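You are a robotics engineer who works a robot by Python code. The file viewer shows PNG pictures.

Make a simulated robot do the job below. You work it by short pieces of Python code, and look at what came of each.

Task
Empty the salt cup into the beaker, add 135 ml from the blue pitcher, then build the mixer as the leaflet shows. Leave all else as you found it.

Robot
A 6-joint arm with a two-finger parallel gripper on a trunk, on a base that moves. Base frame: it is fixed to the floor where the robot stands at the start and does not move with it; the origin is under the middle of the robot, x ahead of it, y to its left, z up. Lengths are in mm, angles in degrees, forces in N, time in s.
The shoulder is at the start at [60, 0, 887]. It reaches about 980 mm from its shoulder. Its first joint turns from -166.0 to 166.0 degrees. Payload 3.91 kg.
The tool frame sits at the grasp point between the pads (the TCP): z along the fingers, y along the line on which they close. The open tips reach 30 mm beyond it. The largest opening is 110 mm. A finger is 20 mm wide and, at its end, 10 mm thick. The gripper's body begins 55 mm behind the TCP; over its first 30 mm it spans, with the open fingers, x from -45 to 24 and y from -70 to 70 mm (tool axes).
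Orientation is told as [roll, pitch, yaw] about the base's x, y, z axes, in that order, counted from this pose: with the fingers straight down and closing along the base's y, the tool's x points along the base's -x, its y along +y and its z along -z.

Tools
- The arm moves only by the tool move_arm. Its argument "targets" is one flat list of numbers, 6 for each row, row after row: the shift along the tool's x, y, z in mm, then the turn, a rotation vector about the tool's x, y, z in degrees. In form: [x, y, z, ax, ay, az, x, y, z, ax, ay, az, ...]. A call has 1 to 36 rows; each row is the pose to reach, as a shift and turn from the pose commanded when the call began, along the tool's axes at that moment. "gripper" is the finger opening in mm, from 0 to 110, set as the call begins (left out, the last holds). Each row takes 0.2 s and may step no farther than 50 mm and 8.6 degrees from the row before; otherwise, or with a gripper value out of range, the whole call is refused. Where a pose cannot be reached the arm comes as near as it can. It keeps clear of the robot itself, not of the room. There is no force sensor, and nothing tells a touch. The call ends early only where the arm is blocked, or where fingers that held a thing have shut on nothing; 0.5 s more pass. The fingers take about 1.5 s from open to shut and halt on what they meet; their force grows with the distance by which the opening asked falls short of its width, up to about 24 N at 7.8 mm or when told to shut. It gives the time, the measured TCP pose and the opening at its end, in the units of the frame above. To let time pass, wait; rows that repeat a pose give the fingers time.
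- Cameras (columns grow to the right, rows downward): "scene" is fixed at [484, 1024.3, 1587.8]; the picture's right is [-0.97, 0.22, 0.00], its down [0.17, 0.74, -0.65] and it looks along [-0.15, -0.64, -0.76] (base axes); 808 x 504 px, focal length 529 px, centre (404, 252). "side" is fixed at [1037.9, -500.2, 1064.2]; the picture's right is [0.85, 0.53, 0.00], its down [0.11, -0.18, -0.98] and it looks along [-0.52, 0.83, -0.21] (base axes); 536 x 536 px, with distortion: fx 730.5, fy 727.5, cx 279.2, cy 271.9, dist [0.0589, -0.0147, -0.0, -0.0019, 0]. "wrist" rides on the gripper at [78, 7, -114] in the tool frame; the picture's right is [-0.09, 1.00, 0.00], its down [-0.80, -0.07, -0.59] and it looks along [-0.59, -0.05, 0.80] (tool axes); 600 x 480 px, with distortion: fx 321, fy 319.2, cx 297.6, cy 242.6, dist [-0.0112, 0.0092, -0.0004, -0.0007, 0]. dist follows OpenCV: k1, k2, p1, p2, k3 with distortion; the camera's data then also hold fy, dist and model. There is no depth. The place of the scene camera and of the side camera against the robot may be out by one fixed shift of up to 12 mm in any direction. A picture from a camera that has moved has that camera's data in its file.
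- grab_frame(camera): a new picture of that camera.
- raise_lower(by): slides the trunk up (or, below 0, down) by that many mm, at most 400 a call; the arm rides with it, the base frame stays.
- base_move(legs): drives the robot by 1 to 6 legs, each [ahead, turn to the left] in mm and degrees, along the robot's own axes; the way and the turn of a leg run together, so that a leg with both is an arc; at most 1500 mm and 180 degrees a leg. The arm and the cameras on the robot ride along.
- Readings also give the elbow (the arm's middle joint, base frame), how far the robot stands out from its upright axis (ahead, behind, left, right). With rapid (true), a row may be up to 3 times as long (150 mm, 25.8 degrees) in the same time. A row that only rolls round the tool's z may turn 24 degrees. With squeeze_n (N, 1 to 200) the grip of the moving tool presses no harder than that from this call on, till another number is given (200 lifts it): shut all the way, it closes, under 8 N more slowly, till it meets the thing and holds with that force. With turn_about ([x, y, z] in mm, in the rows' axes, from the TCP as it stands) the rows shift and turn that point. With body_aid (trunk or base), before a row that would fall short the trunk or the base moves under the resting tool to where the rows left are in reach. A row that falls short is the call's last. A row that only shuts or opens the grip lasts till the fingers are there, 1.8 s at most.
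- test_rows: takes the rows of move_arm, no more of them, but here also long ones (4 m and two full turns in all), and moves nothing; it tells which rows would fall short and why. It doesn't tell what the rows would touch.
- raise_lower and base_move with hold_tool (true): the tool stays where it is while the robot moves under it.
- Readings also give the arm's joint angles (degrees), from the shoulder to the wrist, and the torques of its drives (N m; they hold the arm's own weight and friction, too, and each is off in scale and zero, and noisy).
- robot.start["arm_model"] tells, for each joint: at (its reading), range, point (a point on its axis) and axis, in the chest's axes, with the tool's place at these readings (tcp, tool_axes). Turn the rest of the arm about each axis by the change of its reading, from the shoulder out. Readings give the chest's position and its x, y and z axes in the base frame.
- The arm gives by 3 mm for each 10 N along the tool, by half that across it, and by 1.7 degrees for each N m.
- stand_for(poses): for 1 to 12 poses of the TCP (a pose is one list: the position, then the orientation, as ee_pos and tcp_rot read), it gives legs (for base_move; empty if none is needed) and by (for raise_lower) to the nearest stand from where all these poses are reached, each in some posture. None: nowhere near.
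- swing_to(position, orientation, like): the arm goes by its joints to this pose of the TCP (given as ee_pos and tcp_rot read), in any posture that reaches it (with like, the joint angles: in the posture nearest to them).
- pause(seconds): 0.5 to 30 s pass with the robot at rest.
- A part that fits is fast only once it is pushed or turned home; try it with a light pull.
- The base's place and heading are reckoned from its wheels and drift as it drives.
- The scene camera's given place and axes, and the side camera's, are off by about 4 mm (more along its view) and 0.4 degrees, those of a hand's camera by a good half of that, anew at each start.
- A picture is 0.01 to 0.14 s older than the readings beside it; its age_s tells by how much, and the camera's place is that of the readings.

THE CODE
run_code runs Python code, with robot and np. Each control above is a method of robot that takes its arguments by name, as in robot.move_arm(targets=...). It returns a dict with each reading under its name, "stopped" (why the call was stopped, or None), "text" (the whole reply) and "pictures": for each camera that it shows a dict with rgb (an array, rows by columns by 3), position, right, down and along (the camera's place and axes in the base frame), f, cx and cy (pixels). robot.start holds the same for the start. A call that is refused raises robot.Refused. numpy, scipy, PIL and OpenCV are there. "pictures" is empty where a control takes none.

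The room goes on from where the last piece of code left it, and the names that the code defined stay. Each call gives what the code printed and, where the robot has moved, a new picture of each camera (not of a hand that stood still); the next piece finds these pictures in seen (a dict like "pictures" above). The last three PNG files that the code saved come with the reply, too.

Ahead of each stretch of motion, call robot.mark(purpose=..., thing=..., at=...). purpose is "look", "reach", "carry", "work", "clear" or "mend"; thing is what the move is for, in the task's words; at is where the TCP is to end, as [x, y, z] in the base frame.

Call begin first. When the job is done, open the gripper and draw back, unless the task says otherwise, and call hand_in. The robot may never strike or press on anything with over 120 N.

Request:
begin()

```text
The code runs in /workdir/runs/start0.
time_s: 0.0
ee_pos: [-64.8, 392.3, 943.1]
tcp_rot: [0.0, -0.1, 0.0]
width: 110.1
joint angles: [-107.7, 3.9, 0.0, 113.3, 0.0, 62.9, 107.7]
joint torques: [0.05, -9.08, -0.27, -9.07, 0.08, 0.06, 0.0]
elbow: [39.1, 63.6, 1283.3]
trunk travel left (down, up): [-312.0, 298.0]
robot x, y, heading: [2.0, -2.2, 0.2]
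stands out: [260.0, 260.0, 462.0, 263.0]
chest position: [-0.0, -0.3, 887.6]
chest axes: [[1.0, 0.0, 0.0001], [0.0, 1.0, -0.0001], [-0.0001, 0.0001, 1.0]]
at 0 s; pictures: scene, wrist, side
```

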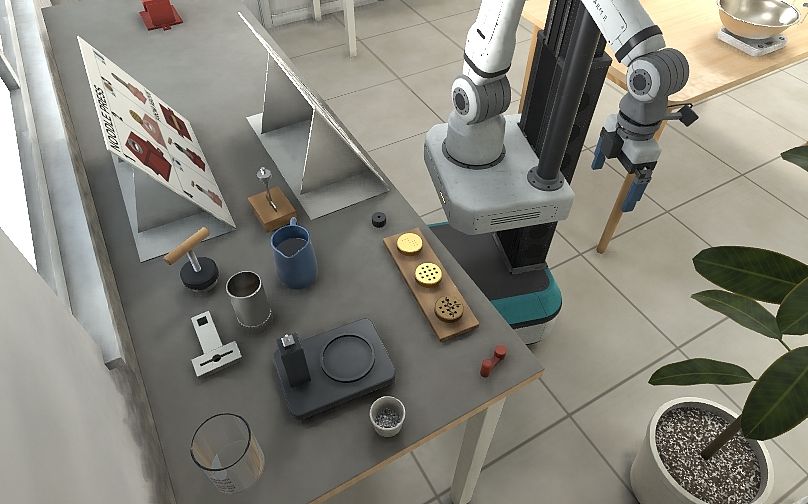

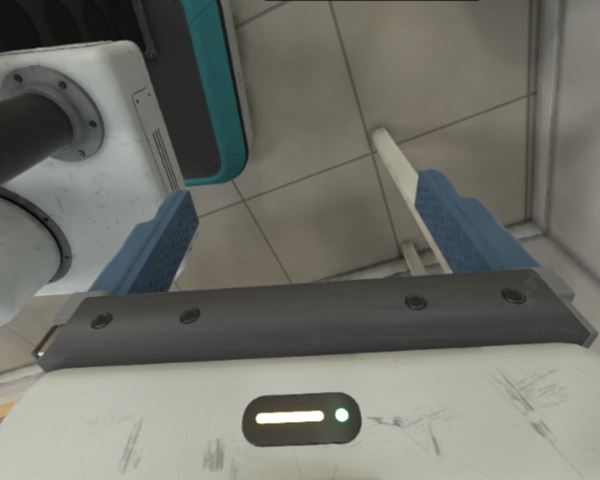

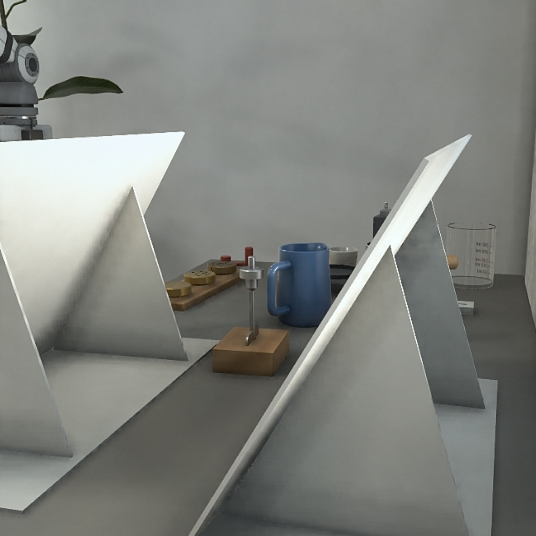

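```python
import cv2, json
from PIL import Image
print({k:v for k,v in robot.start.items() if k not in('pictures',)})
for k,p in robot.start['pictures'].items():
    print(k,{a:b for a,b in p.items() if a!='rgb'})
def crop(p,box,s,name):
    im=p['rgb'] if isinstance(p,dict) else p
    x0,y0,x1,y1=box
    c=cv2.resize(im[y0:y1,x0:x1],None,fx=s,fy=s,interpolation=cv2.INTER_CUBIC)
    Image.fromarray(c).save(name)
P=robot.start['pictures']
crop(P['scene'],(140,150,420,350),4,'a.png')
crop(P['scene'],(160,300,440,504),4,'b.png')
crop(P['scene'],(60,20,260,250),5,'c.png')
```

```text
{'stopped': None, 'text': 'time_s: 0.0\nee_pos: [-64.8, 392.3, 943.1]\ntcp_rot: [0.0, -0.1, 0.0]\nwidth: 110.1\njoint angles: [-107.7, 3.9, 0.0, 113.3, 0.0, 62.9, 107.7]\njoint torques: [0.05, -9.08, -0.27, -9.07, 0.08, 0.06, 0.0]\nelbow: [39.1, 63.6, 1283.3]\ntrunk travel left (down, up): [-312.0, 298.0]\nrobot x, y, heading: [2.0, -2.2, 0.2]\nstands out: [260.0, 260.0, 462.0, 263.0]\nchest position: [-0.0, -0.3, 887.6]\nchest axes: [[1.0, 0.0, 0.0001], [0.0, 1.0, -0.0001], [-0.0001, 0.0001, 1.0]]', 'time_s': 0.0, 'ee_pos': [-64.8, 392.3, 943.1], 'tcp_rot': [0.0, -0.1, 0.0], 'width': 110.1, 'joint angles': [-107.7, 3.9, 0.0, 113.3, 0.0, 62.9, 107.7], 'joint torques': [0.05, -9.08, -0.27, -9.07, 0.08, 0.06, 0.0], 'elbow': [39.1, 63.6, 1283.3], 'trunk travel left (down, up)': [-312.0, 298.0], 'robot x, y, heading': [2.0, -2.2, 0.2], 'stands out': [260.0, 260.0, 462.0, 263.0], 'chest position': [-0.0, -0.3, 887.6], 'chest axes': [[1.0, 0.0, 0.0001], [0.0, 1.0, -0.0001], [-0.0001, 0.0001, 1.0]], 'arm_model': {'at': [-107.71, 3.87, 0.0, 113.26, 0.0, 62.87, 107.7], 'range': [[-164.0, 164.0], [-84.0, 118.0], [0.0, 0.0], [2.0, 147.0], [-164.0, 164.0], [-115.0, 115.0], [-172.0, 172.0]], 'point': [[60.1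, 0.0, -159.9], [60.1, -0.1, 0.1], [57.6, 7.7, 119.9], [40.4, 61.6, 396.7], [3.1, 178.4, 376.3], [-65.0, 391.7, 261.6], [-65.0, 391.7, 191.6]], 'axis': [[-0.0001, 0.0001, -1.0], [-0.9526, -0.3042, 0.0001], [0.0, 0.0, 0.0], [-0.9526, -0.3042, 0.0001], [-0.2707, 0.8478, -0.456], [-0.9526, -0.3042, 0.0001], [-0.0001, 0.0001, -1.0]], 'slides': [False, False, False, False, False, False, False], 'tcp': [-65.0, 391.7, 56.6], 'tool_axes': [[-1.0, -0.0001, 0.0001], [-0.0001, 1.0, 0.0001], [-0.0001, 0.0001, -1.0]]}}
scene {'position': array([ 484. , 1024.3, 1587.8]), 'right': array([-0.9746,  0.2239,  0.    ]), 'down': array([ 0.1698,  0.739 , -0.652 ]), 'along': array([-0.146 , -0.6354, -0.7582]), 'f': 529.2, 'cx': 404.0, 'cy': 252.0, 'age_s': 0.115}
wrist {'position': array([-144.2,  399.3, 1056. ]), 'right': array([0.0858, 0.9963, 0.0013]), 'down': array([ 0.8012, -0.0698,  0.5943]), 'along': array([ 0.5921, -0.0499, -0.8043]), 'f': 321.0, 'cx': 297.6, 'cy': 242.6, 'fy': 319.2, 'dist': array([-0.0112,  0.0092, -0.0004, -0.0007,  0.    ]), 'model': 'radial', 'age_s': 0.102}
side {'position': array([1037.9, -500.2, 1064.2]), 'right': array([0.8473, 0.5312, 0.    ]), 'down': array([ 0.1122, -0.179 , -0.9774]), 'along': array([-0.5192,  0.8281, -0.2113]), 'f': 730.5, 'cx': 279.2, 'cy': 271.9, 'fy': 727.5, 'dist': array([ 0.0589, -0.0147, -0.    , -0.0019,  0.    ]), 'model': 'radial', 'age_s': 0.087}
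at 0 s; pictures: a.png, b.png, c.png
```

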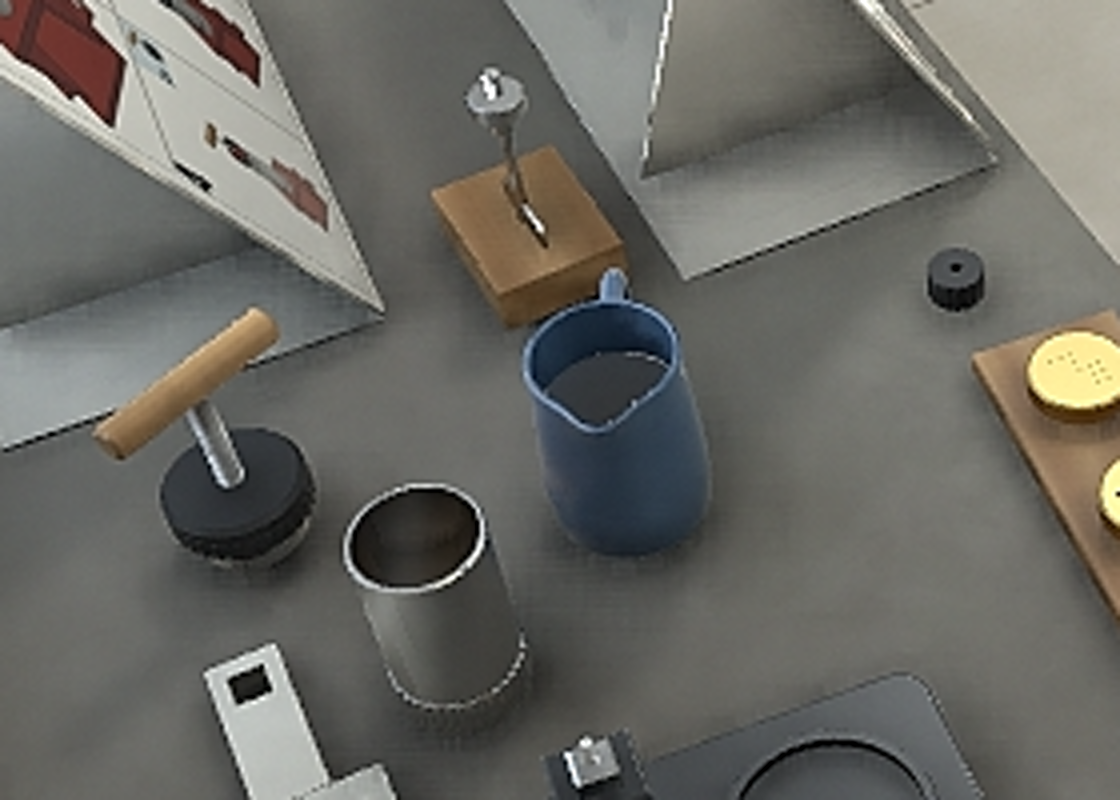

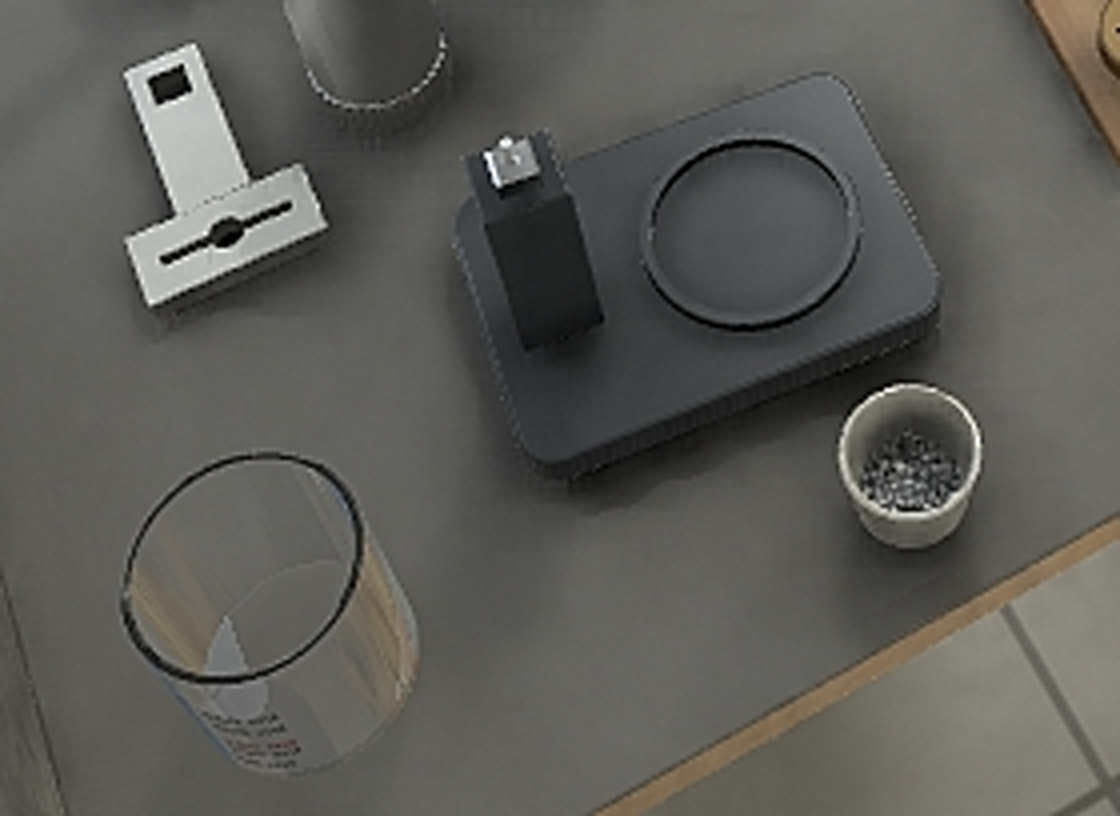

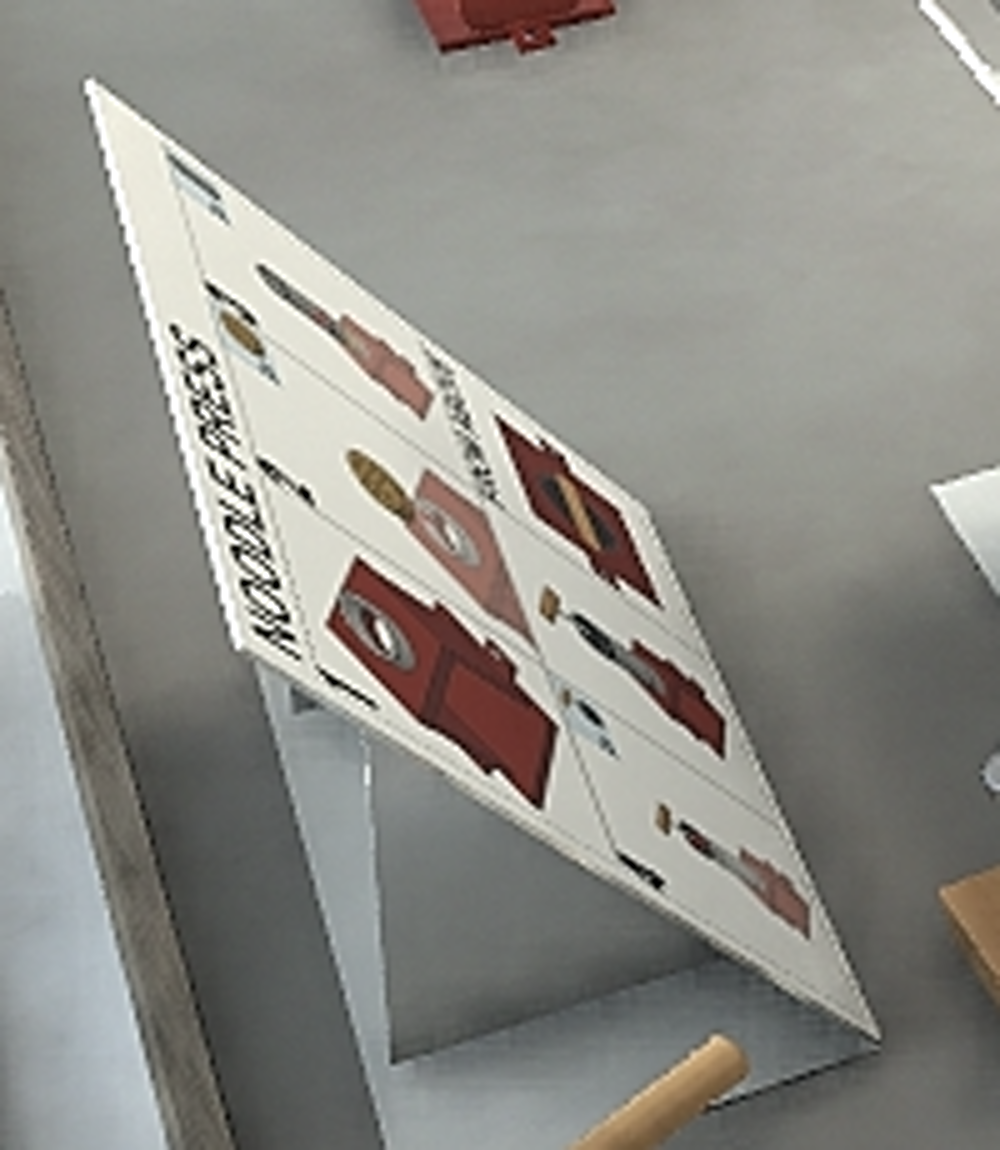

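```python
from scipy.spatial.transform import Rotation as Rot
def ray(p,u,v):
    fy=p.get('fy',p['f'])
    if p.get('dist') is not None:
        K=np.array([[p['f'],0,p['cx']],[0,fy,p['cy']],[0,0,1]])
        x,y=cv2.undistortPoints(np.array([[[u,v]]],float),K,np.array(p['dist'],float))[0,0]
    else:
        x=(u-p['cx'])/p['f'];y=(v-p['cy'])/fy
    d=x*np.array(p['right'])+y*np.array(p['down'])+np.array(p['along'])
    return np.array(p['position'],float),d/np.linalg.norm(d)
def onz(p,u,v,z):
    o,d=ray(p,u,v);return o+d*(z-o[2])/d[2]
def tri(*obs):
    A=np.zeros((3,3));b=np.zeros(3);rs=[]
    for p,u,v in obs:
        o,d=ray(p,u,v);M=np.eye(3)-np.outer(d,d);A+=M;b+=M@o;rs.append((o,M))
    X=np.linalg.solve(A,b)
    return X,[float(np.linalg.norm(M@(X-o))) for o,M in rs]
def proj(p,X):
    X=np.atleast_2d(np.array(X,float))-p['position']
    c=np.stack([X@p['right'],X@p['down'],X@p['along']],1)
    fy=p.get('fy',p['f'])
    K=np.array([[p['f'],0,p['cx']],[0,fy,p['cy']],[0,0,1]])
    d=np.array(p['dist'],float) if p.get('dist') is not None else np.zeros(5)
    return cv2.projectPoints(c,np.zeros(3),np.zeros(3),K,d)[0][:,0]
np.set_printoptions(precision=1,suppress=True)
def gcrop(p,box,s,name,step=10,pts=None,gamma=1.0):
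    im=p['rgb'] if isinstance(p,dict) else p
    x0,y0,x1,y1=box
    c=cv2.resize(im[y0:y1,x0:x1],None,fx=s,fy=s,interpolation=cv2.INTER_CUBIC)
    if gamma!=1: c=(255*(c/255.)**gamma).astype(np.uint8)
    c=np.ascontiguousarray(c)
    for x in range((x0//step+1)*step,x1,step):
        X=int((x-x0+.5)*s);cv2.line(c,(X,0),(X,8),(255,255,0),1);cv2.putText(c,str(x),(X-12,20),0,0.38,(255,255,0),1)
    for y in range((y0//step+1)*step,y1,step):
        Y=int((y-y0+.5)*s);cv2.line(c,(0,Y),(8,Y),(255,255,0),1);cv2.putText(c,str(y),(10,Y+4),0,0.38,(255,255,0),1)
    if pts is not None:
        for u,v in pts:
            cv2.circle(c,(int(round((u-x0+.5)*s)),int(round((v-y0+.5)*s))),1,(255,0,0),-1)
    Image.fromarray(c).save(name)
gcrop(P['side'],(160,190,400,390),5,'a.png')
gcrop(P['side'],(400,200,536,330),8,'b.png')
gcrop(P['scene'],(340,180,560,440),4,'c.png')
S=P['scene'];D=P['side']
print('leaflet base corner',tri((S,311,219),(D,221,340)))
print('leaflet top corner near',tri((S,271,54),(D,184,132)))
print('whisk top',tri((S,262,168),(D,251,257)))
print('block corner',tri((S,248,197.5),(D,273,351)))
print('post top',tri((S,286,335),(D,386,203)))
```

```text
leaflet base corner (array([500.9, 215.8, 782.5]), [0.5583567400508568, 0.5583567400510266])
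leaflet top corner near (array([ 532.5,   88.3, 1065.5]), [26.22371894588956, 26.22371894588966])
whisk top (array([576.2, 176. , 904.7]), [0.24190357301992563, 0.24190357301977725])
block corner (array([623.7, 147.5, 808.5]), [0.06295588068875423, 0.06295588068870159])
post top (array([559.8, 585.4, 924.4]), [0.3096466119902005, 0.3096466119901041])
at 0 s; pictures: a.png, b.png, c.png
```

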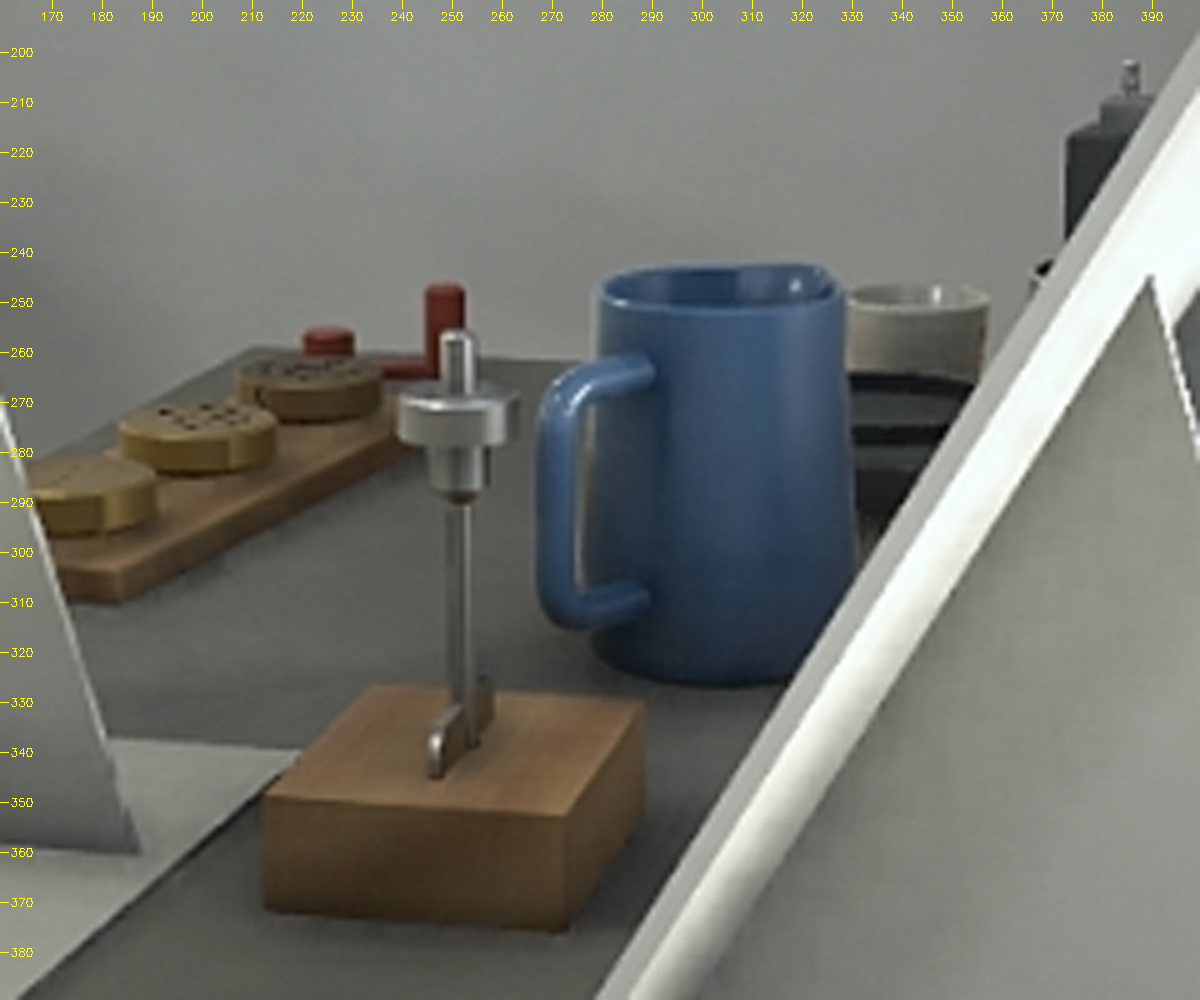

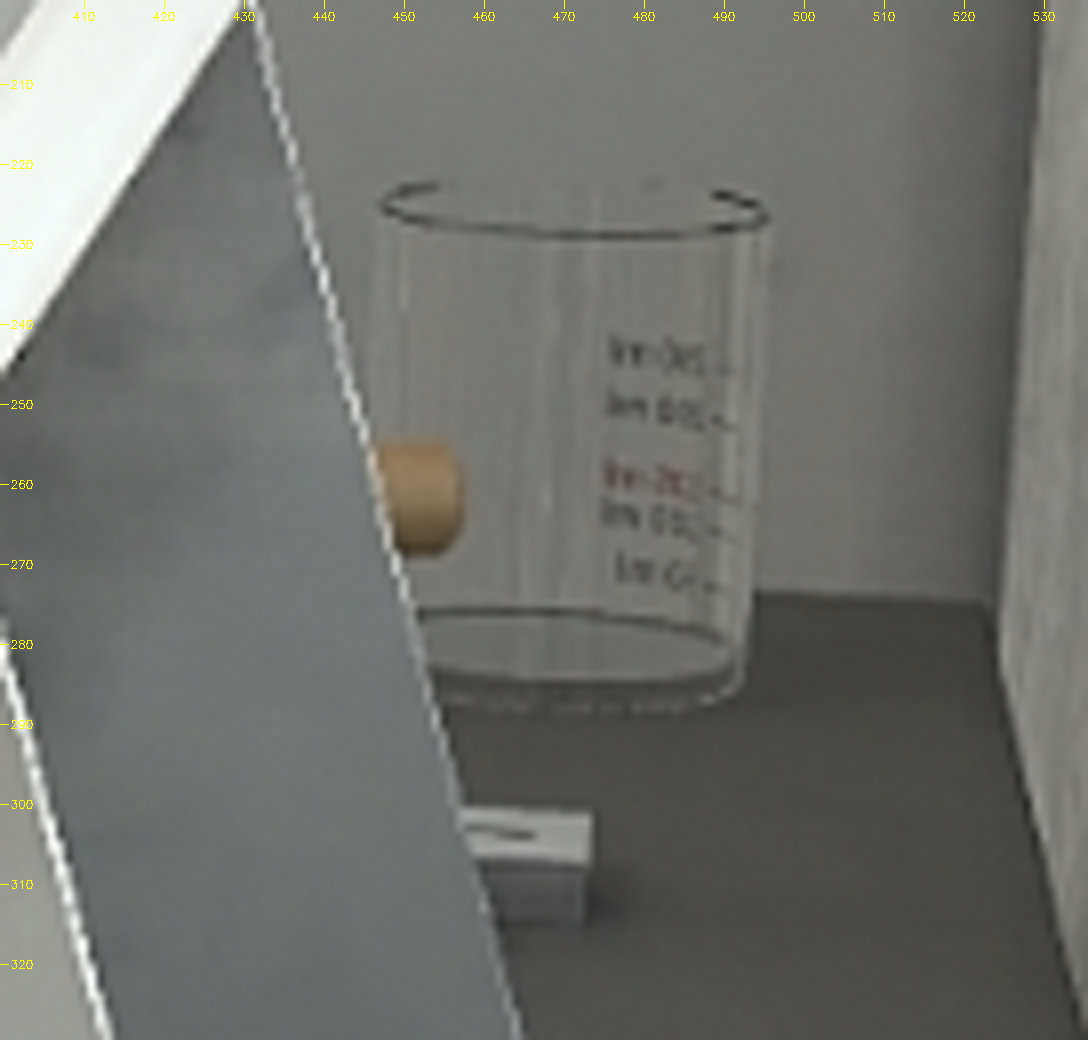

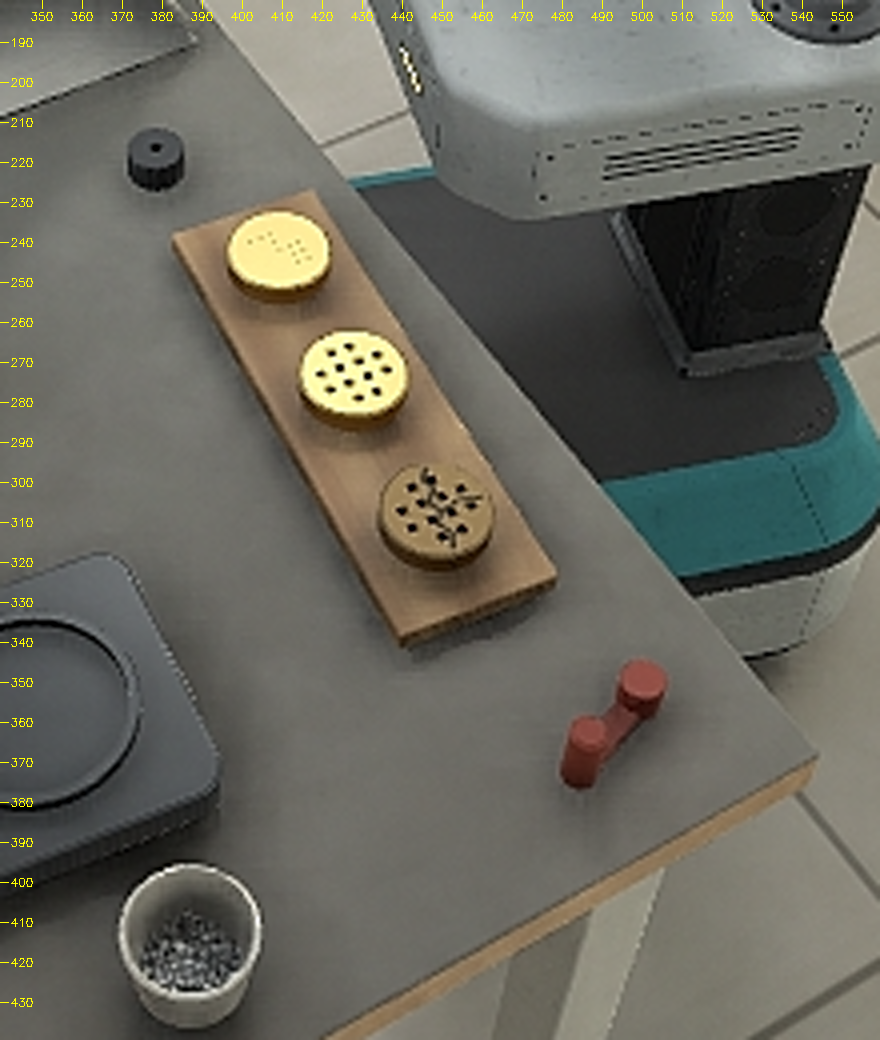

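```python
ZT=780
for n,(u,v,z) in dict(tc=(543,369,780),te=(420,217,780),te2=(310,502,780),lb1=(389,190,782),lb2=(311,219,782),lb3=(246,117,782),knob=(378.5,217,800),crank1=(500,351,800),crank2=(486.5,364,830),salt=(387,412,840),saltb=(387,422,780),ring=(348,358,805),beakb=(237,466,782),beakt=(220.5,441.5,892),pitt=(290.5,240,890),pitb=(296,269,780),tube=(244,284,890),plunger=(200,277,790),armsq=(202,321,795),armhole=(216.5,358,795),wall1=(175,503,780),wall2=(100,265,780)).items():
    print(n,onz(S,u,v,z))
print('top near',tri((S,314,106),(D,184,132)),tri((S,313,108),(D,133,187)))
for z in (1000,1050,1100): print(z,onz(S,271,54,z),onz(S,238,13,z))
o,d=ray(D,184,132)
for y in (150,200,215,230): X=o+d*(y-o[1])/d[1];print(X,proj(S,X))
gcrop(S,(220,0,420,230),5,'a.png')
help(robot.test_rows)
```

```text
tc [157.7 654.4 780. ]
te [273.1 258.9 780. ]
te2 [565.3 777.3 780. ]
lb1 [320.6 163.5 782. ]
lb2 [500.5 214.8 782. ]
lb3 [ 622.4 -188.4  782. ]
knob [362.5 258.5 800. ]
crank1 [223.5 615.7 800. ]
crank2 [262.5 648.8 830. ]
salt [434.4 696.2 840. ]
saltb [433.8 686.  780. ]
ring [476.2 574.2 805. ]
beakb [665.5 703.2 782. ]
beakt [661.3 709.7 892. ]
pitt [539.5 367.1 890. ]
pitb [544.5 342.8 780. ]
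tube [623.  448.3 890. ]
plunger [724.4 329.8 790. ]
armsq [717.3 437.1 795. ]
armhole [692.1 518.8 795. ]
wall1 [753.6 735.4 780. ]
wall2 [920.2 246.1 780. ]
top near (array([ 459.7,  202.7, 1044.3]), [1.9745260016917394, 1.9745260016916713]) (array([458.4, 113.9, 983.5]), [0.03993135902972464, 0.03993135902955106])
1000 [ 524.5  -82.3 1000. ] [ 589.2 -293.1 1000. ]
1050 [ 521.    11.8 1050. ] [ 580.3 -181.1 1050. ]
1100 [ 517.6  105.9 1100. ] [ 571.3  -69.  1100. ]
[ 504.7  150.  1044.5] [[285.5  93.8]]
[ 463.7  200.  1043. ] [[311.2 107.1]]
[ 451.4  215.  1042.6] [[319.2 111.2]]
[ 439.1  230.  1042.1] [[327.3 115.4]]
Help on function call in module __main__:

call(**given)
at 0 s; pictures: a.png
```

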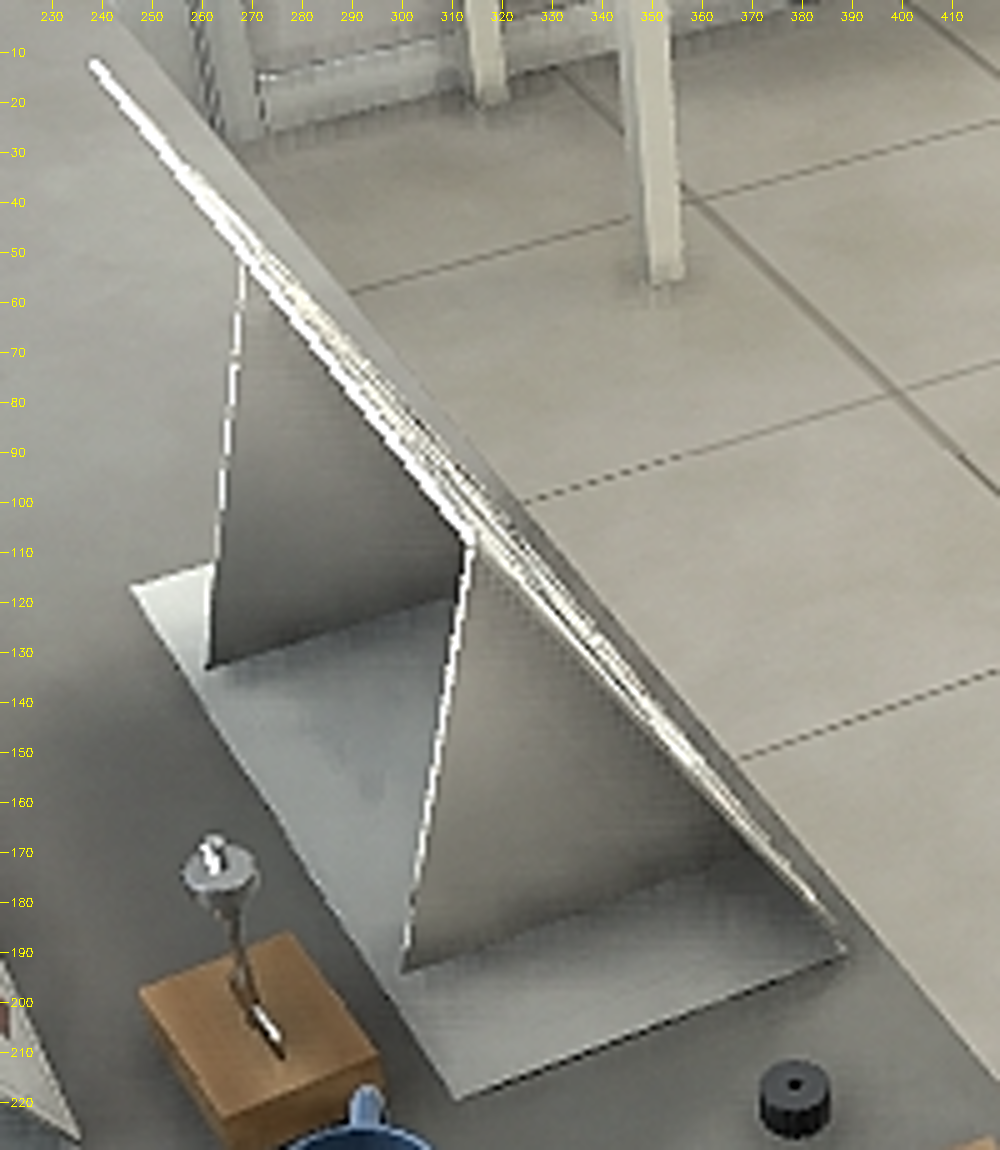

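```python
from scipy.optimize import least_squares
AM=robot.start['arm_model']
q0=np.array(AM['at']);PT=np.array(AM['point']);AX=np.array(AM['axis']);RG=np.array(AM['range'])
R0=np.diag([-1.,1,-1])
def Rrpy(r): return Rot.from_euler('xyz',r,degrees=True).as_matrix()@R0
def rpy(R): return Rot.from_matrix(R@R0.T).as_euler('xyz',degrees=True)
def fk(q,pts=False):
    R=np.eye(3);t=np.zeros(3);J=[]
    for i in range(7):
        J.append(R@PT[i]+t)
        if i==2: continue
        Ri=Rot.from_rotvec(AX[i]/np.linalg.norm(AX[i])*np.radians(q[i]-q0[i])).as_matrix()
        t=t+R@(PT[i]-Ri@PT[i]);R=R@Ri
    p=R@np.array(AM['tcp'])+t;Rt=R@np.array(AM['tool_axes']).T
    return (p,Rt,J) if pts else (p,Rt)
IDX=[0,1,3,4,5,6]
def Rz(a): return Rot.from_euler('z',a,degrees=True).as_matrix()
def ik(p,R,stand,qs):
    c=np.array([stand[0],stand[1],stand[3]]);Rc=Rz(stand[2])
    pl=Rc.T@(np.array(p)-c);Rl=Rc.T@R
    def f(x):
        q=np.zeros(7);q[IDX]=x;a,b=fk(q)
        return np.r_[a-pl,200*Rot.from_matrix(b@Rl.T).as_rotvec()]
    s=least_squares(f,np.clip(np.array(qs)[IDX],RG[IDX,0]+.1,RG[IDX,1]-.1),bounds=(RG[IDX,0],RG[IDX,1]))
    q=np.zeros(7);q[IDX]=s.x
    return q,np.linalg.norm(s.fun)
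TH=16.3
A_=np.array([np.cos(np.radians(TH)),np.sin(np.radians(TH)),0]);B_=np.array([-A_[1],A_[0],0]);Z_=np.array([0,0,1.])
def ab(p): return np.array([p@A_,p@B_,p[2]])
print('leg foot',onz(S,462,503,0),ab(onz(S,462,503,0)))
for z in(700,650,600): print('leg top',ab(onz(S,490,410,z)),ab(onz(S,503,400,z)))
print('pot',onz(S,708,470,350),onz(S,650,378,800),onz(S,693,255,1000))
print('other table leg',onz(S,602,251,0),onz(S,527,118,0))
W=P['wrist']
print('carriage corner',tri((S,572,197),(W,133,43)),tri((S,455,205),(W,190,262)))
for z in (700,727): print(z,onz(S,428,128,z),onz(S,448,200,z),onz(S,470,208,z),onz(S,572,195,z))
print('base',onz(S,562,300,250),onz(S,430,225,250),onz(S,510,325,250),onz(W,248,160,250),onz(W,215,184,250),onz(W,222,0,250))
gcrop(S,(400,0,720,360),3,'a.png',20)
gcrop(S,(0,0,260,504),2,'b.png',20)
```

```text
leg foot [227.7 637.    0. ] [397.4 547.5   0. ]
leg top [426.2 575.3 700. ] [395.1 571.2 700. ]
leg top [407.9 559.9 650. ] [375.  555.7 650. ]
leg top [389.5 544.6 600. ] [354.9 540.1 600. ]
pot [-282.6  780.4  350. ] [  2.2 717.8 800. ] [ -38.5  631.7 1000. ]
other table leg [-587.8 -135.7    0. ] [ -628.4 -1038.4     0. ]
carriage corner (array([-121. ,  231.2,  712. ]), [18.119092967613437, 18.119092967613437]) (array([158.7, 194. , 699.2]), [23.99590571066854, 23.99590571066857])
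700 [ 146.7 -146.5  700. ] [172.3 142.6 700. ] [128.8 180.7 700. ] [-127.3  193.4  700. ]
727 [ 157.  -110.9  727. ] [181.8 169.4 727. ] [139.6 206.4 727. ] [-108.7  218.6  727. ]
base [-206.   203.4  250. ] [ 110.2 -197.6  250. ] [-17.3 253.6 250. ] [168.2 243.  250. ] [228.8 140.4 250. ] [-168.8  250.9  250. ]
at 0 s; pictures: a.png, b.png
```

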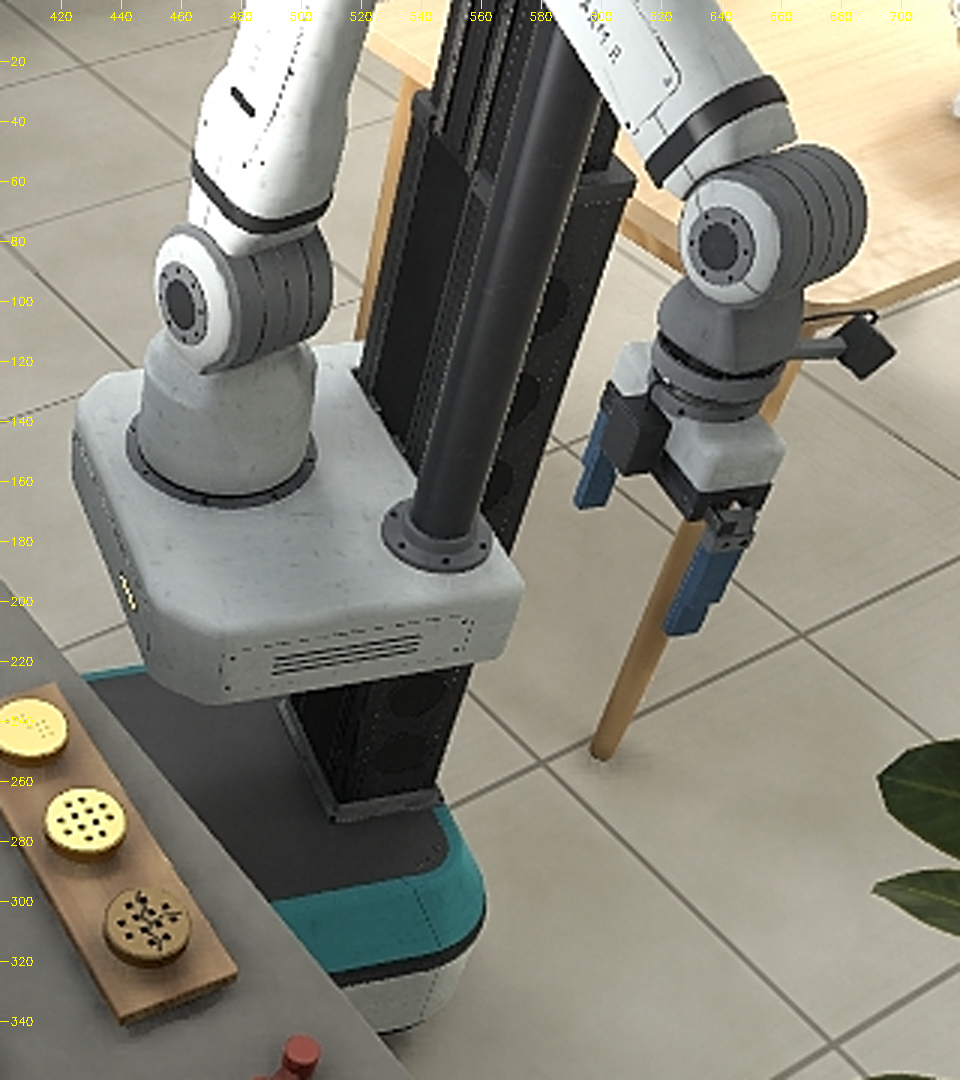

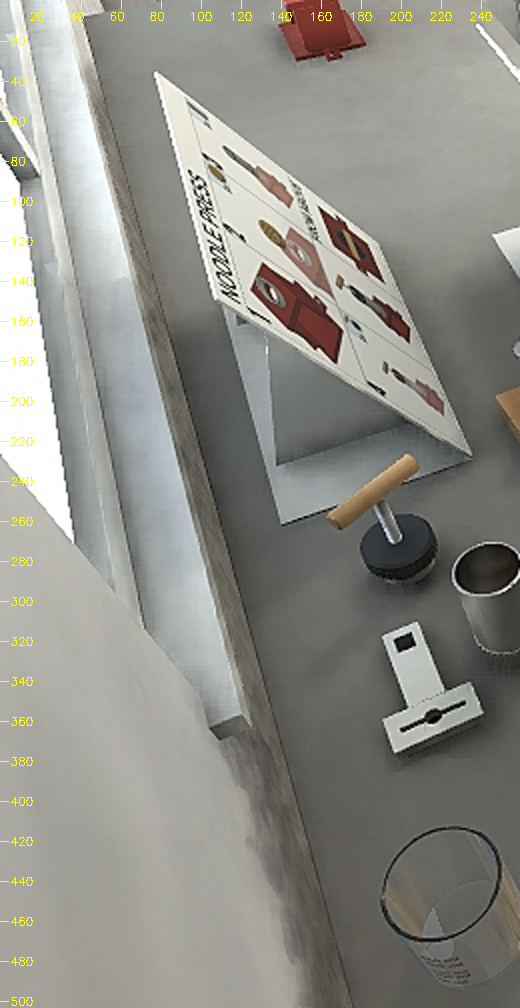

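```python
from scipy.spatial.transform import Slerp
from scipy.interpolate import CubicSpline
CAMP=np.array([78,7,-114.])
Rs=Rrpy(robot.start['tcp_rot'])
CAMR=Rs.T@np.stack([W['right'],W['down'],W['along']],1); CAMP=Rs.T@(W['position']-np.array(robot.start['ee_pos']))
print(CAMP)
def wcam(p,R):
    c=dict(W);c['position']=np.array(p)+R@CAMP;M=R@CAMR;c['right'],c['down'],c['along']=M.T;return c
def Rv(axis,deg): axis=np.array(axis,float);return Rot.from_rotvec(axis/np.linalg.norm(axis)*np.radians(deg)).as_matrix()
def ori(head,lean,roll=0):
    # fingers lean 'lean' deg from straight down toward heading 'head'; roll 0: camera on the near/under side, 180: far/upper side
    return Rz(head)@Rv([0,1,0],-lean)@Rz(roll)@R0
cmd={'p':np.array(robot.start['ee_pos']),'R':Rrpy([0,0,0])}
last=robot.start
def ang(Ra,Rb): return np.degrees(np.linalg.norm(Rot.from_matrix(Ra.T@Rb).as_rotvec()))
def plan(wps,v=40,w=7.5,blend=40,start=None,ease=True):
    ps=[(start or (cmd['p'],cmd['R']))]+[(np.array(p,float),R) for p,R in wps]
    T=[0]
    for (a,Ra),(b,Rb) in zip(ps,ps[1:]): T.append(T[-1]+max(np.linalg.norm(b-a)/v,ang(Ra,Rb)/w,1e-3))
    T=np.array(T);PP=np.array([p for p,_ in ps]);sl=Slerp(T,Rot.from_matrix([R for _,R in ps]))
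    def at(t):
        h=min(blend/v,t,T[-1]-t);ts=np.clip(t+np.linspace(-h,h,9),0,T[-1])
        return np.array([np.interp(ts,T,PP[:,k]).mean() for k in range(3)]),sl(ts).mean().as_matrix()
    if ease and T[-1]>1.5:
        n=int(np.ceil(T[-1]+1));wt=np.ones(n);wt[0]=wt[-1]=.5
    else:
        n=int(np.ceil(T[-1]-1e-6));wt=np.ones(max(n,1))
    return [at(min(t,T[-1])) for t in np.cumsum(wt)/wt.sum()*T[-1]]
def rows(poses):
    out=[]
    for p,R in poses: out+=list(cmd['R'].T@(p-cmd['p']))+list(np.degrees(Rot.from_matrix(cmd['R'].T@R).as_rotvec()))
    return [float(x) for x in out]
def show(r):
    print('t',r['time_s'],'pos',r['ee_pos'],'rot',r['tcp_rot'],'w',r['width'],'q',r['joint angles'],'tq',r['joint torques'],'stopped',r['stopped'],'| err',np.array(r['ee_pos'])-cmd['p'],round(ang(Rrpy(r['tcp_rot']),cmd['R']),2))
LOG=[]
def run(poses,quiet=False,**kw):
    global last
    for i in range(0,len(poses),36):
        ch=poses[i:i+36]
        r=robot.move_arm(targets=rows(ch),**kw);last=r;kw.pop('gripper',None)
        cmd['p'],cmd['R']=ch[-1][0].copy(),ch[-1][1].copy()
        LOG.append((r,cmd['p'].copy(),cmd['R'].copy()))
        if r['stopped']:
            print(r['text']);break
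    if not quiet: show(r)
    return r
def go(wps,v=40,w=7.5,blend=40,**kw): return run(plan(wps,v,w,blend),**kw)
def sync(r=None):
    r=r or last;cmd['p']=np.array(r['ee_pos']);cmd['R']=Rrpy(r['tcp_rot'])
def stand(r=None):
    r=r or last;c=r['chest position'];x=r['chest axes'][0];return (c[0],c[1],np.degrees(np.arctan2(x[1],x[0])),c[2])
def check(poses,st=None,q=None,every=3):
    st=st or stand();q=np.array(last['joint angles'] if q is None else q,float)
    for i,(p,R) in enumerate(poses):
        qn,e=ik(p,R,st,q)
        if i%every==0 or i==len(poses)-1 or e>1: print(i,p,qn,'ERR %.0f'%e if e>1 else '','dq %.0f'%abs(qn-q).max())
        q=qn
    return q
LF=np.array([(461,203,1043),(582,-197,1043),(442.5,-239.7,782),(320.6,163.5,782)])
for p,R in [((300,130,1150),ori(-22,20)),((330,40,1150),ori(0,20)),((320,0,1150),ori(3,30))]:
    print(p,proj(wcam(p,R),LF).tolist())
pl=plan([((150,330,1080),ori(-10,8)),((330,40,1150),ori(0,20))])
check(pl)
print(robot.test_rows(targets=rows(pl))['text'])
```

```text
[  79.2    7.  -113. ]
(300, 130, 1150) [[443.99252161775735, 205.8698042208588], [194.27026214914218, 323.3875733726159], [144.25189404636745, 166.01970234858862], [323.02654978536333, -41.17826329464461]]
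(330, 40, 1150) [[479.2000272235208, 209.32345901844897], [129.57248425755787, 290.84598561874833], [97.1957102224894, 81.3953782292358], [405.55039932223366, -71.01720987198897]]
(320, 0, 1150) [[504.6592175648644, 186.96213701629438], [148.37247913418577, 253.11699972152672], [93.79709429757168, 19.691066592870158], [463.22485909057525, -148.04385665630755]]
0 [-49.2 387.8 953.1] [-106.     2.4    0.   113.5   -0.6   64.3  107. ]  dq 2
3 [  44.6  360.6 1012.8] [-94.7  -5.5   0.  112.5  -4.2  73.9 101. ]  dq 4
6 [ 136.8  330.2 1070.9] [-81.5 -10.1   0.  108.1  -7.7  82.2  91.7]  dq 4
9 [ 201.8  246.5 1100.2] [-68.  -19.9   0.  112.  -11.1  84.8  75.9]  dq 6
12 [ 261.   151.2 1123.2] [-46.5 -27.9   0.  114.2 -11.7  83.7  50.6]  dq 10
15 [ 320.1   55.9 1146.2] [-16.4 -29.2   0.  111.9  -5.6  78.7  17.2]  dq 11
16 [ 330.   40. 1150.] [-11.4 -28.6   0.  111.1  -4.   77.9  11.6]  dq 6
would fall short: row 15, 16, 17 (row 15: the arm would meet the robot's body; short by 34.0 mm and 2.0 degrees; the last pose is in reach with the trunk moved by -150.0 mm; with body_aid the robot looks for a place from which the rows are in reach)
at 0 s; pictures: scene, wrist, side
```

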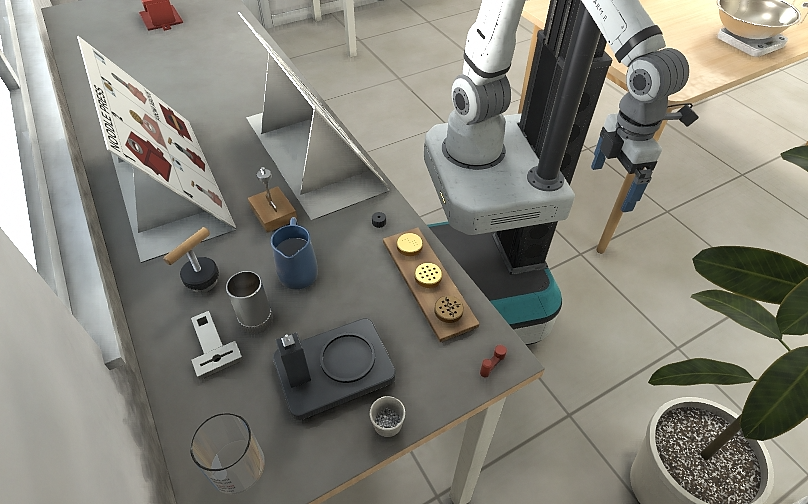

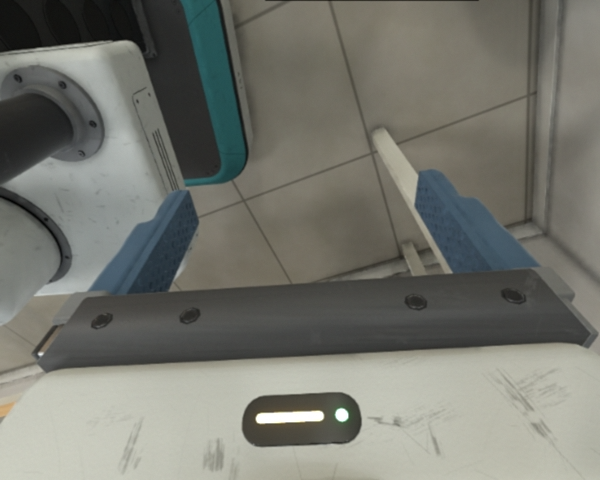

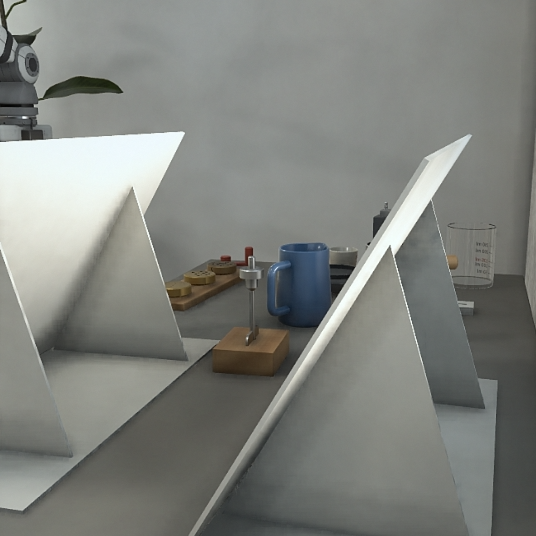

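```python
mask=np.zeros((480,600),np.uint8)
cv2.fillPoly(mask,[np.array([(0,0),(600,0),(600,262),(540,265),(440,168),(415,170),(415,205),(450,273),(172,288),(200,215),(190,188),(165,192),(90,290),(0,330)])],1)
uu,vv=np.meshgrid(np.linspace(0.02,.98,15),np.linspace(0.1,.98,10))
G=LF[0]+uu.reshape(-1,1)*(LF[1]-LF[0])+vv.reshape(-1,1)*(LF[3]-LF[0])
rng=np.random.default_rng(0);res=[]
for i in range(12000):
    p=np.array([rng.uniform(200,420),rng.uniform(20,300),rng.uniform(1000,1200)]);h=rng.uniform(-60,10);l=rng.uniform(0,55);ro=rng.uniform(-30,40)
    R=ori(h,l,ro);wr=p-205*R[:,2]-np.array([60,0,887])
    d=np.linalg.norm(wr);el=np.degrees(np.arcsin(wr[2]/d));q2=90-el-np.degrees(np.arccos((402**2+d*d-374**2)/(2*402*d)))-5.4
    if q2<-25 or (p-LF[0])@np.array([-.835,-.245,.49])<110: continue
    c=wcam(p,R);uv=proj(c,G).round().astype(int);ok=(uv[:,0]>=0)&(uv[:,0]<600)&(uv[:,1]>=0)&(uv[:,1]<480)
    vis=mask[uv[ok,1],uv[ok,0]].sum()/len(G)
    res.append((vis,cv2.contourArea(proj(c,LF).astype(np.float32)),*p,h,l,ro,q2))
res=np.array(res);g=res[res[:,0]>0.95];g[:,0]*=100;print(g[np.argsort(-g[:,1])][:12])
```

```text
[[   96.  86674.8   343.6    57.   1159.2    -3.2     7.7    34.7   -19.9]
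 [   97.3 85325.1   390.6    70.7  1162.5     3.1     2.8    19.5   -10.7]
 [   96.7 84143.3   331.9    44.2  1144.3    -8.9    11.2    32.6   -23.9]
 [   97.3 80396.5   322.6   128.6  1151.2   -14.7    15.7    34.    -21.8]
 [   95.3 79249.2   372.    148.4  1140.6   -22.1     8.     31.7   -11.5]
 [   96.  76839.6   316.9   121.3  1184.4    -2.6    11.8    28.9   -21.2]
 [   98.  75746.7   318.6    57.4  1172.5     0.4    11.2    25.    -24.6]
 [   97.3 73305.8   335.8    67.5  1188.2    -1.7    14.1    17.1   -22.7]
 [   96.  70828.7   365.9   125.7  1192.4   -23.     11.8    39.5   -13.3]
 [   95.3 68512.7   376.1   139.4  1162.7   -25.6     9.     29.1   -11.1]
 [   95.3 67515.4   215.1   203.1  1062.9   -18.2    36.5    35.3   -23.9]
 [   96.  67238.7   326.4    56.1  1183.2   -11.5     8.2    31.9   -21.4]]
at 0 s; pictures: none, as the robot has not moved
```

```python
pl=plan([((140,320,1090),ori(-8,8,18)),((325,110,1150),ori(-13,14,33))])
t=robot.test_rows(targets=rows(pl))['text'];print(t)
if 'would fall short' not in t:
    robot.mark(purpose='look',thing='leaflet',at=[325,110,1150])
    r=run(pl);print(r['pictures'].keys())
    L1=robot.grab_frame(camera='wrist')['pictures']['wrist']
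    def rect(p,LF,Wd=1400,Ht=1000,m=0.03):
        uu,vv=np.meshgrid(np.linspace(-m,1+m,Wd),np.linspace(-m,1+m,Ht))
        G=LF[0]+uu.reshape(-1,1)*(LF[1]-LF[0])+vv.reshape(-1,1)*(LF[3]-LF[0])
        uv=proj(p,G).reshape(Ht,Wd,2).astype(np.float32)
        return cv2.remap(p['rgb'],uv[...,0],uv[...,1],cv2.INTER_CUBIC)
    Image.fromarray(rect(L1,LF)).save('a.png')
```

```text
every row is in reach
t 3.6 pos [324.3, 109.8, 1151.3] rot [-7.8, -11.7, 21.0] w 110.1 q [-29.2, -22.0, 0.0, 105.7, -9.4, 86.0, 8.8] tq [0.05, -1.45, 0.18, -9.66, -0.3, -0.2, 0.05] stopped None | err [-0.7 -0.2  1.3] 0.2
dict_keys([])
at 4 s; pictures: scene, wrist, side, a.png
```

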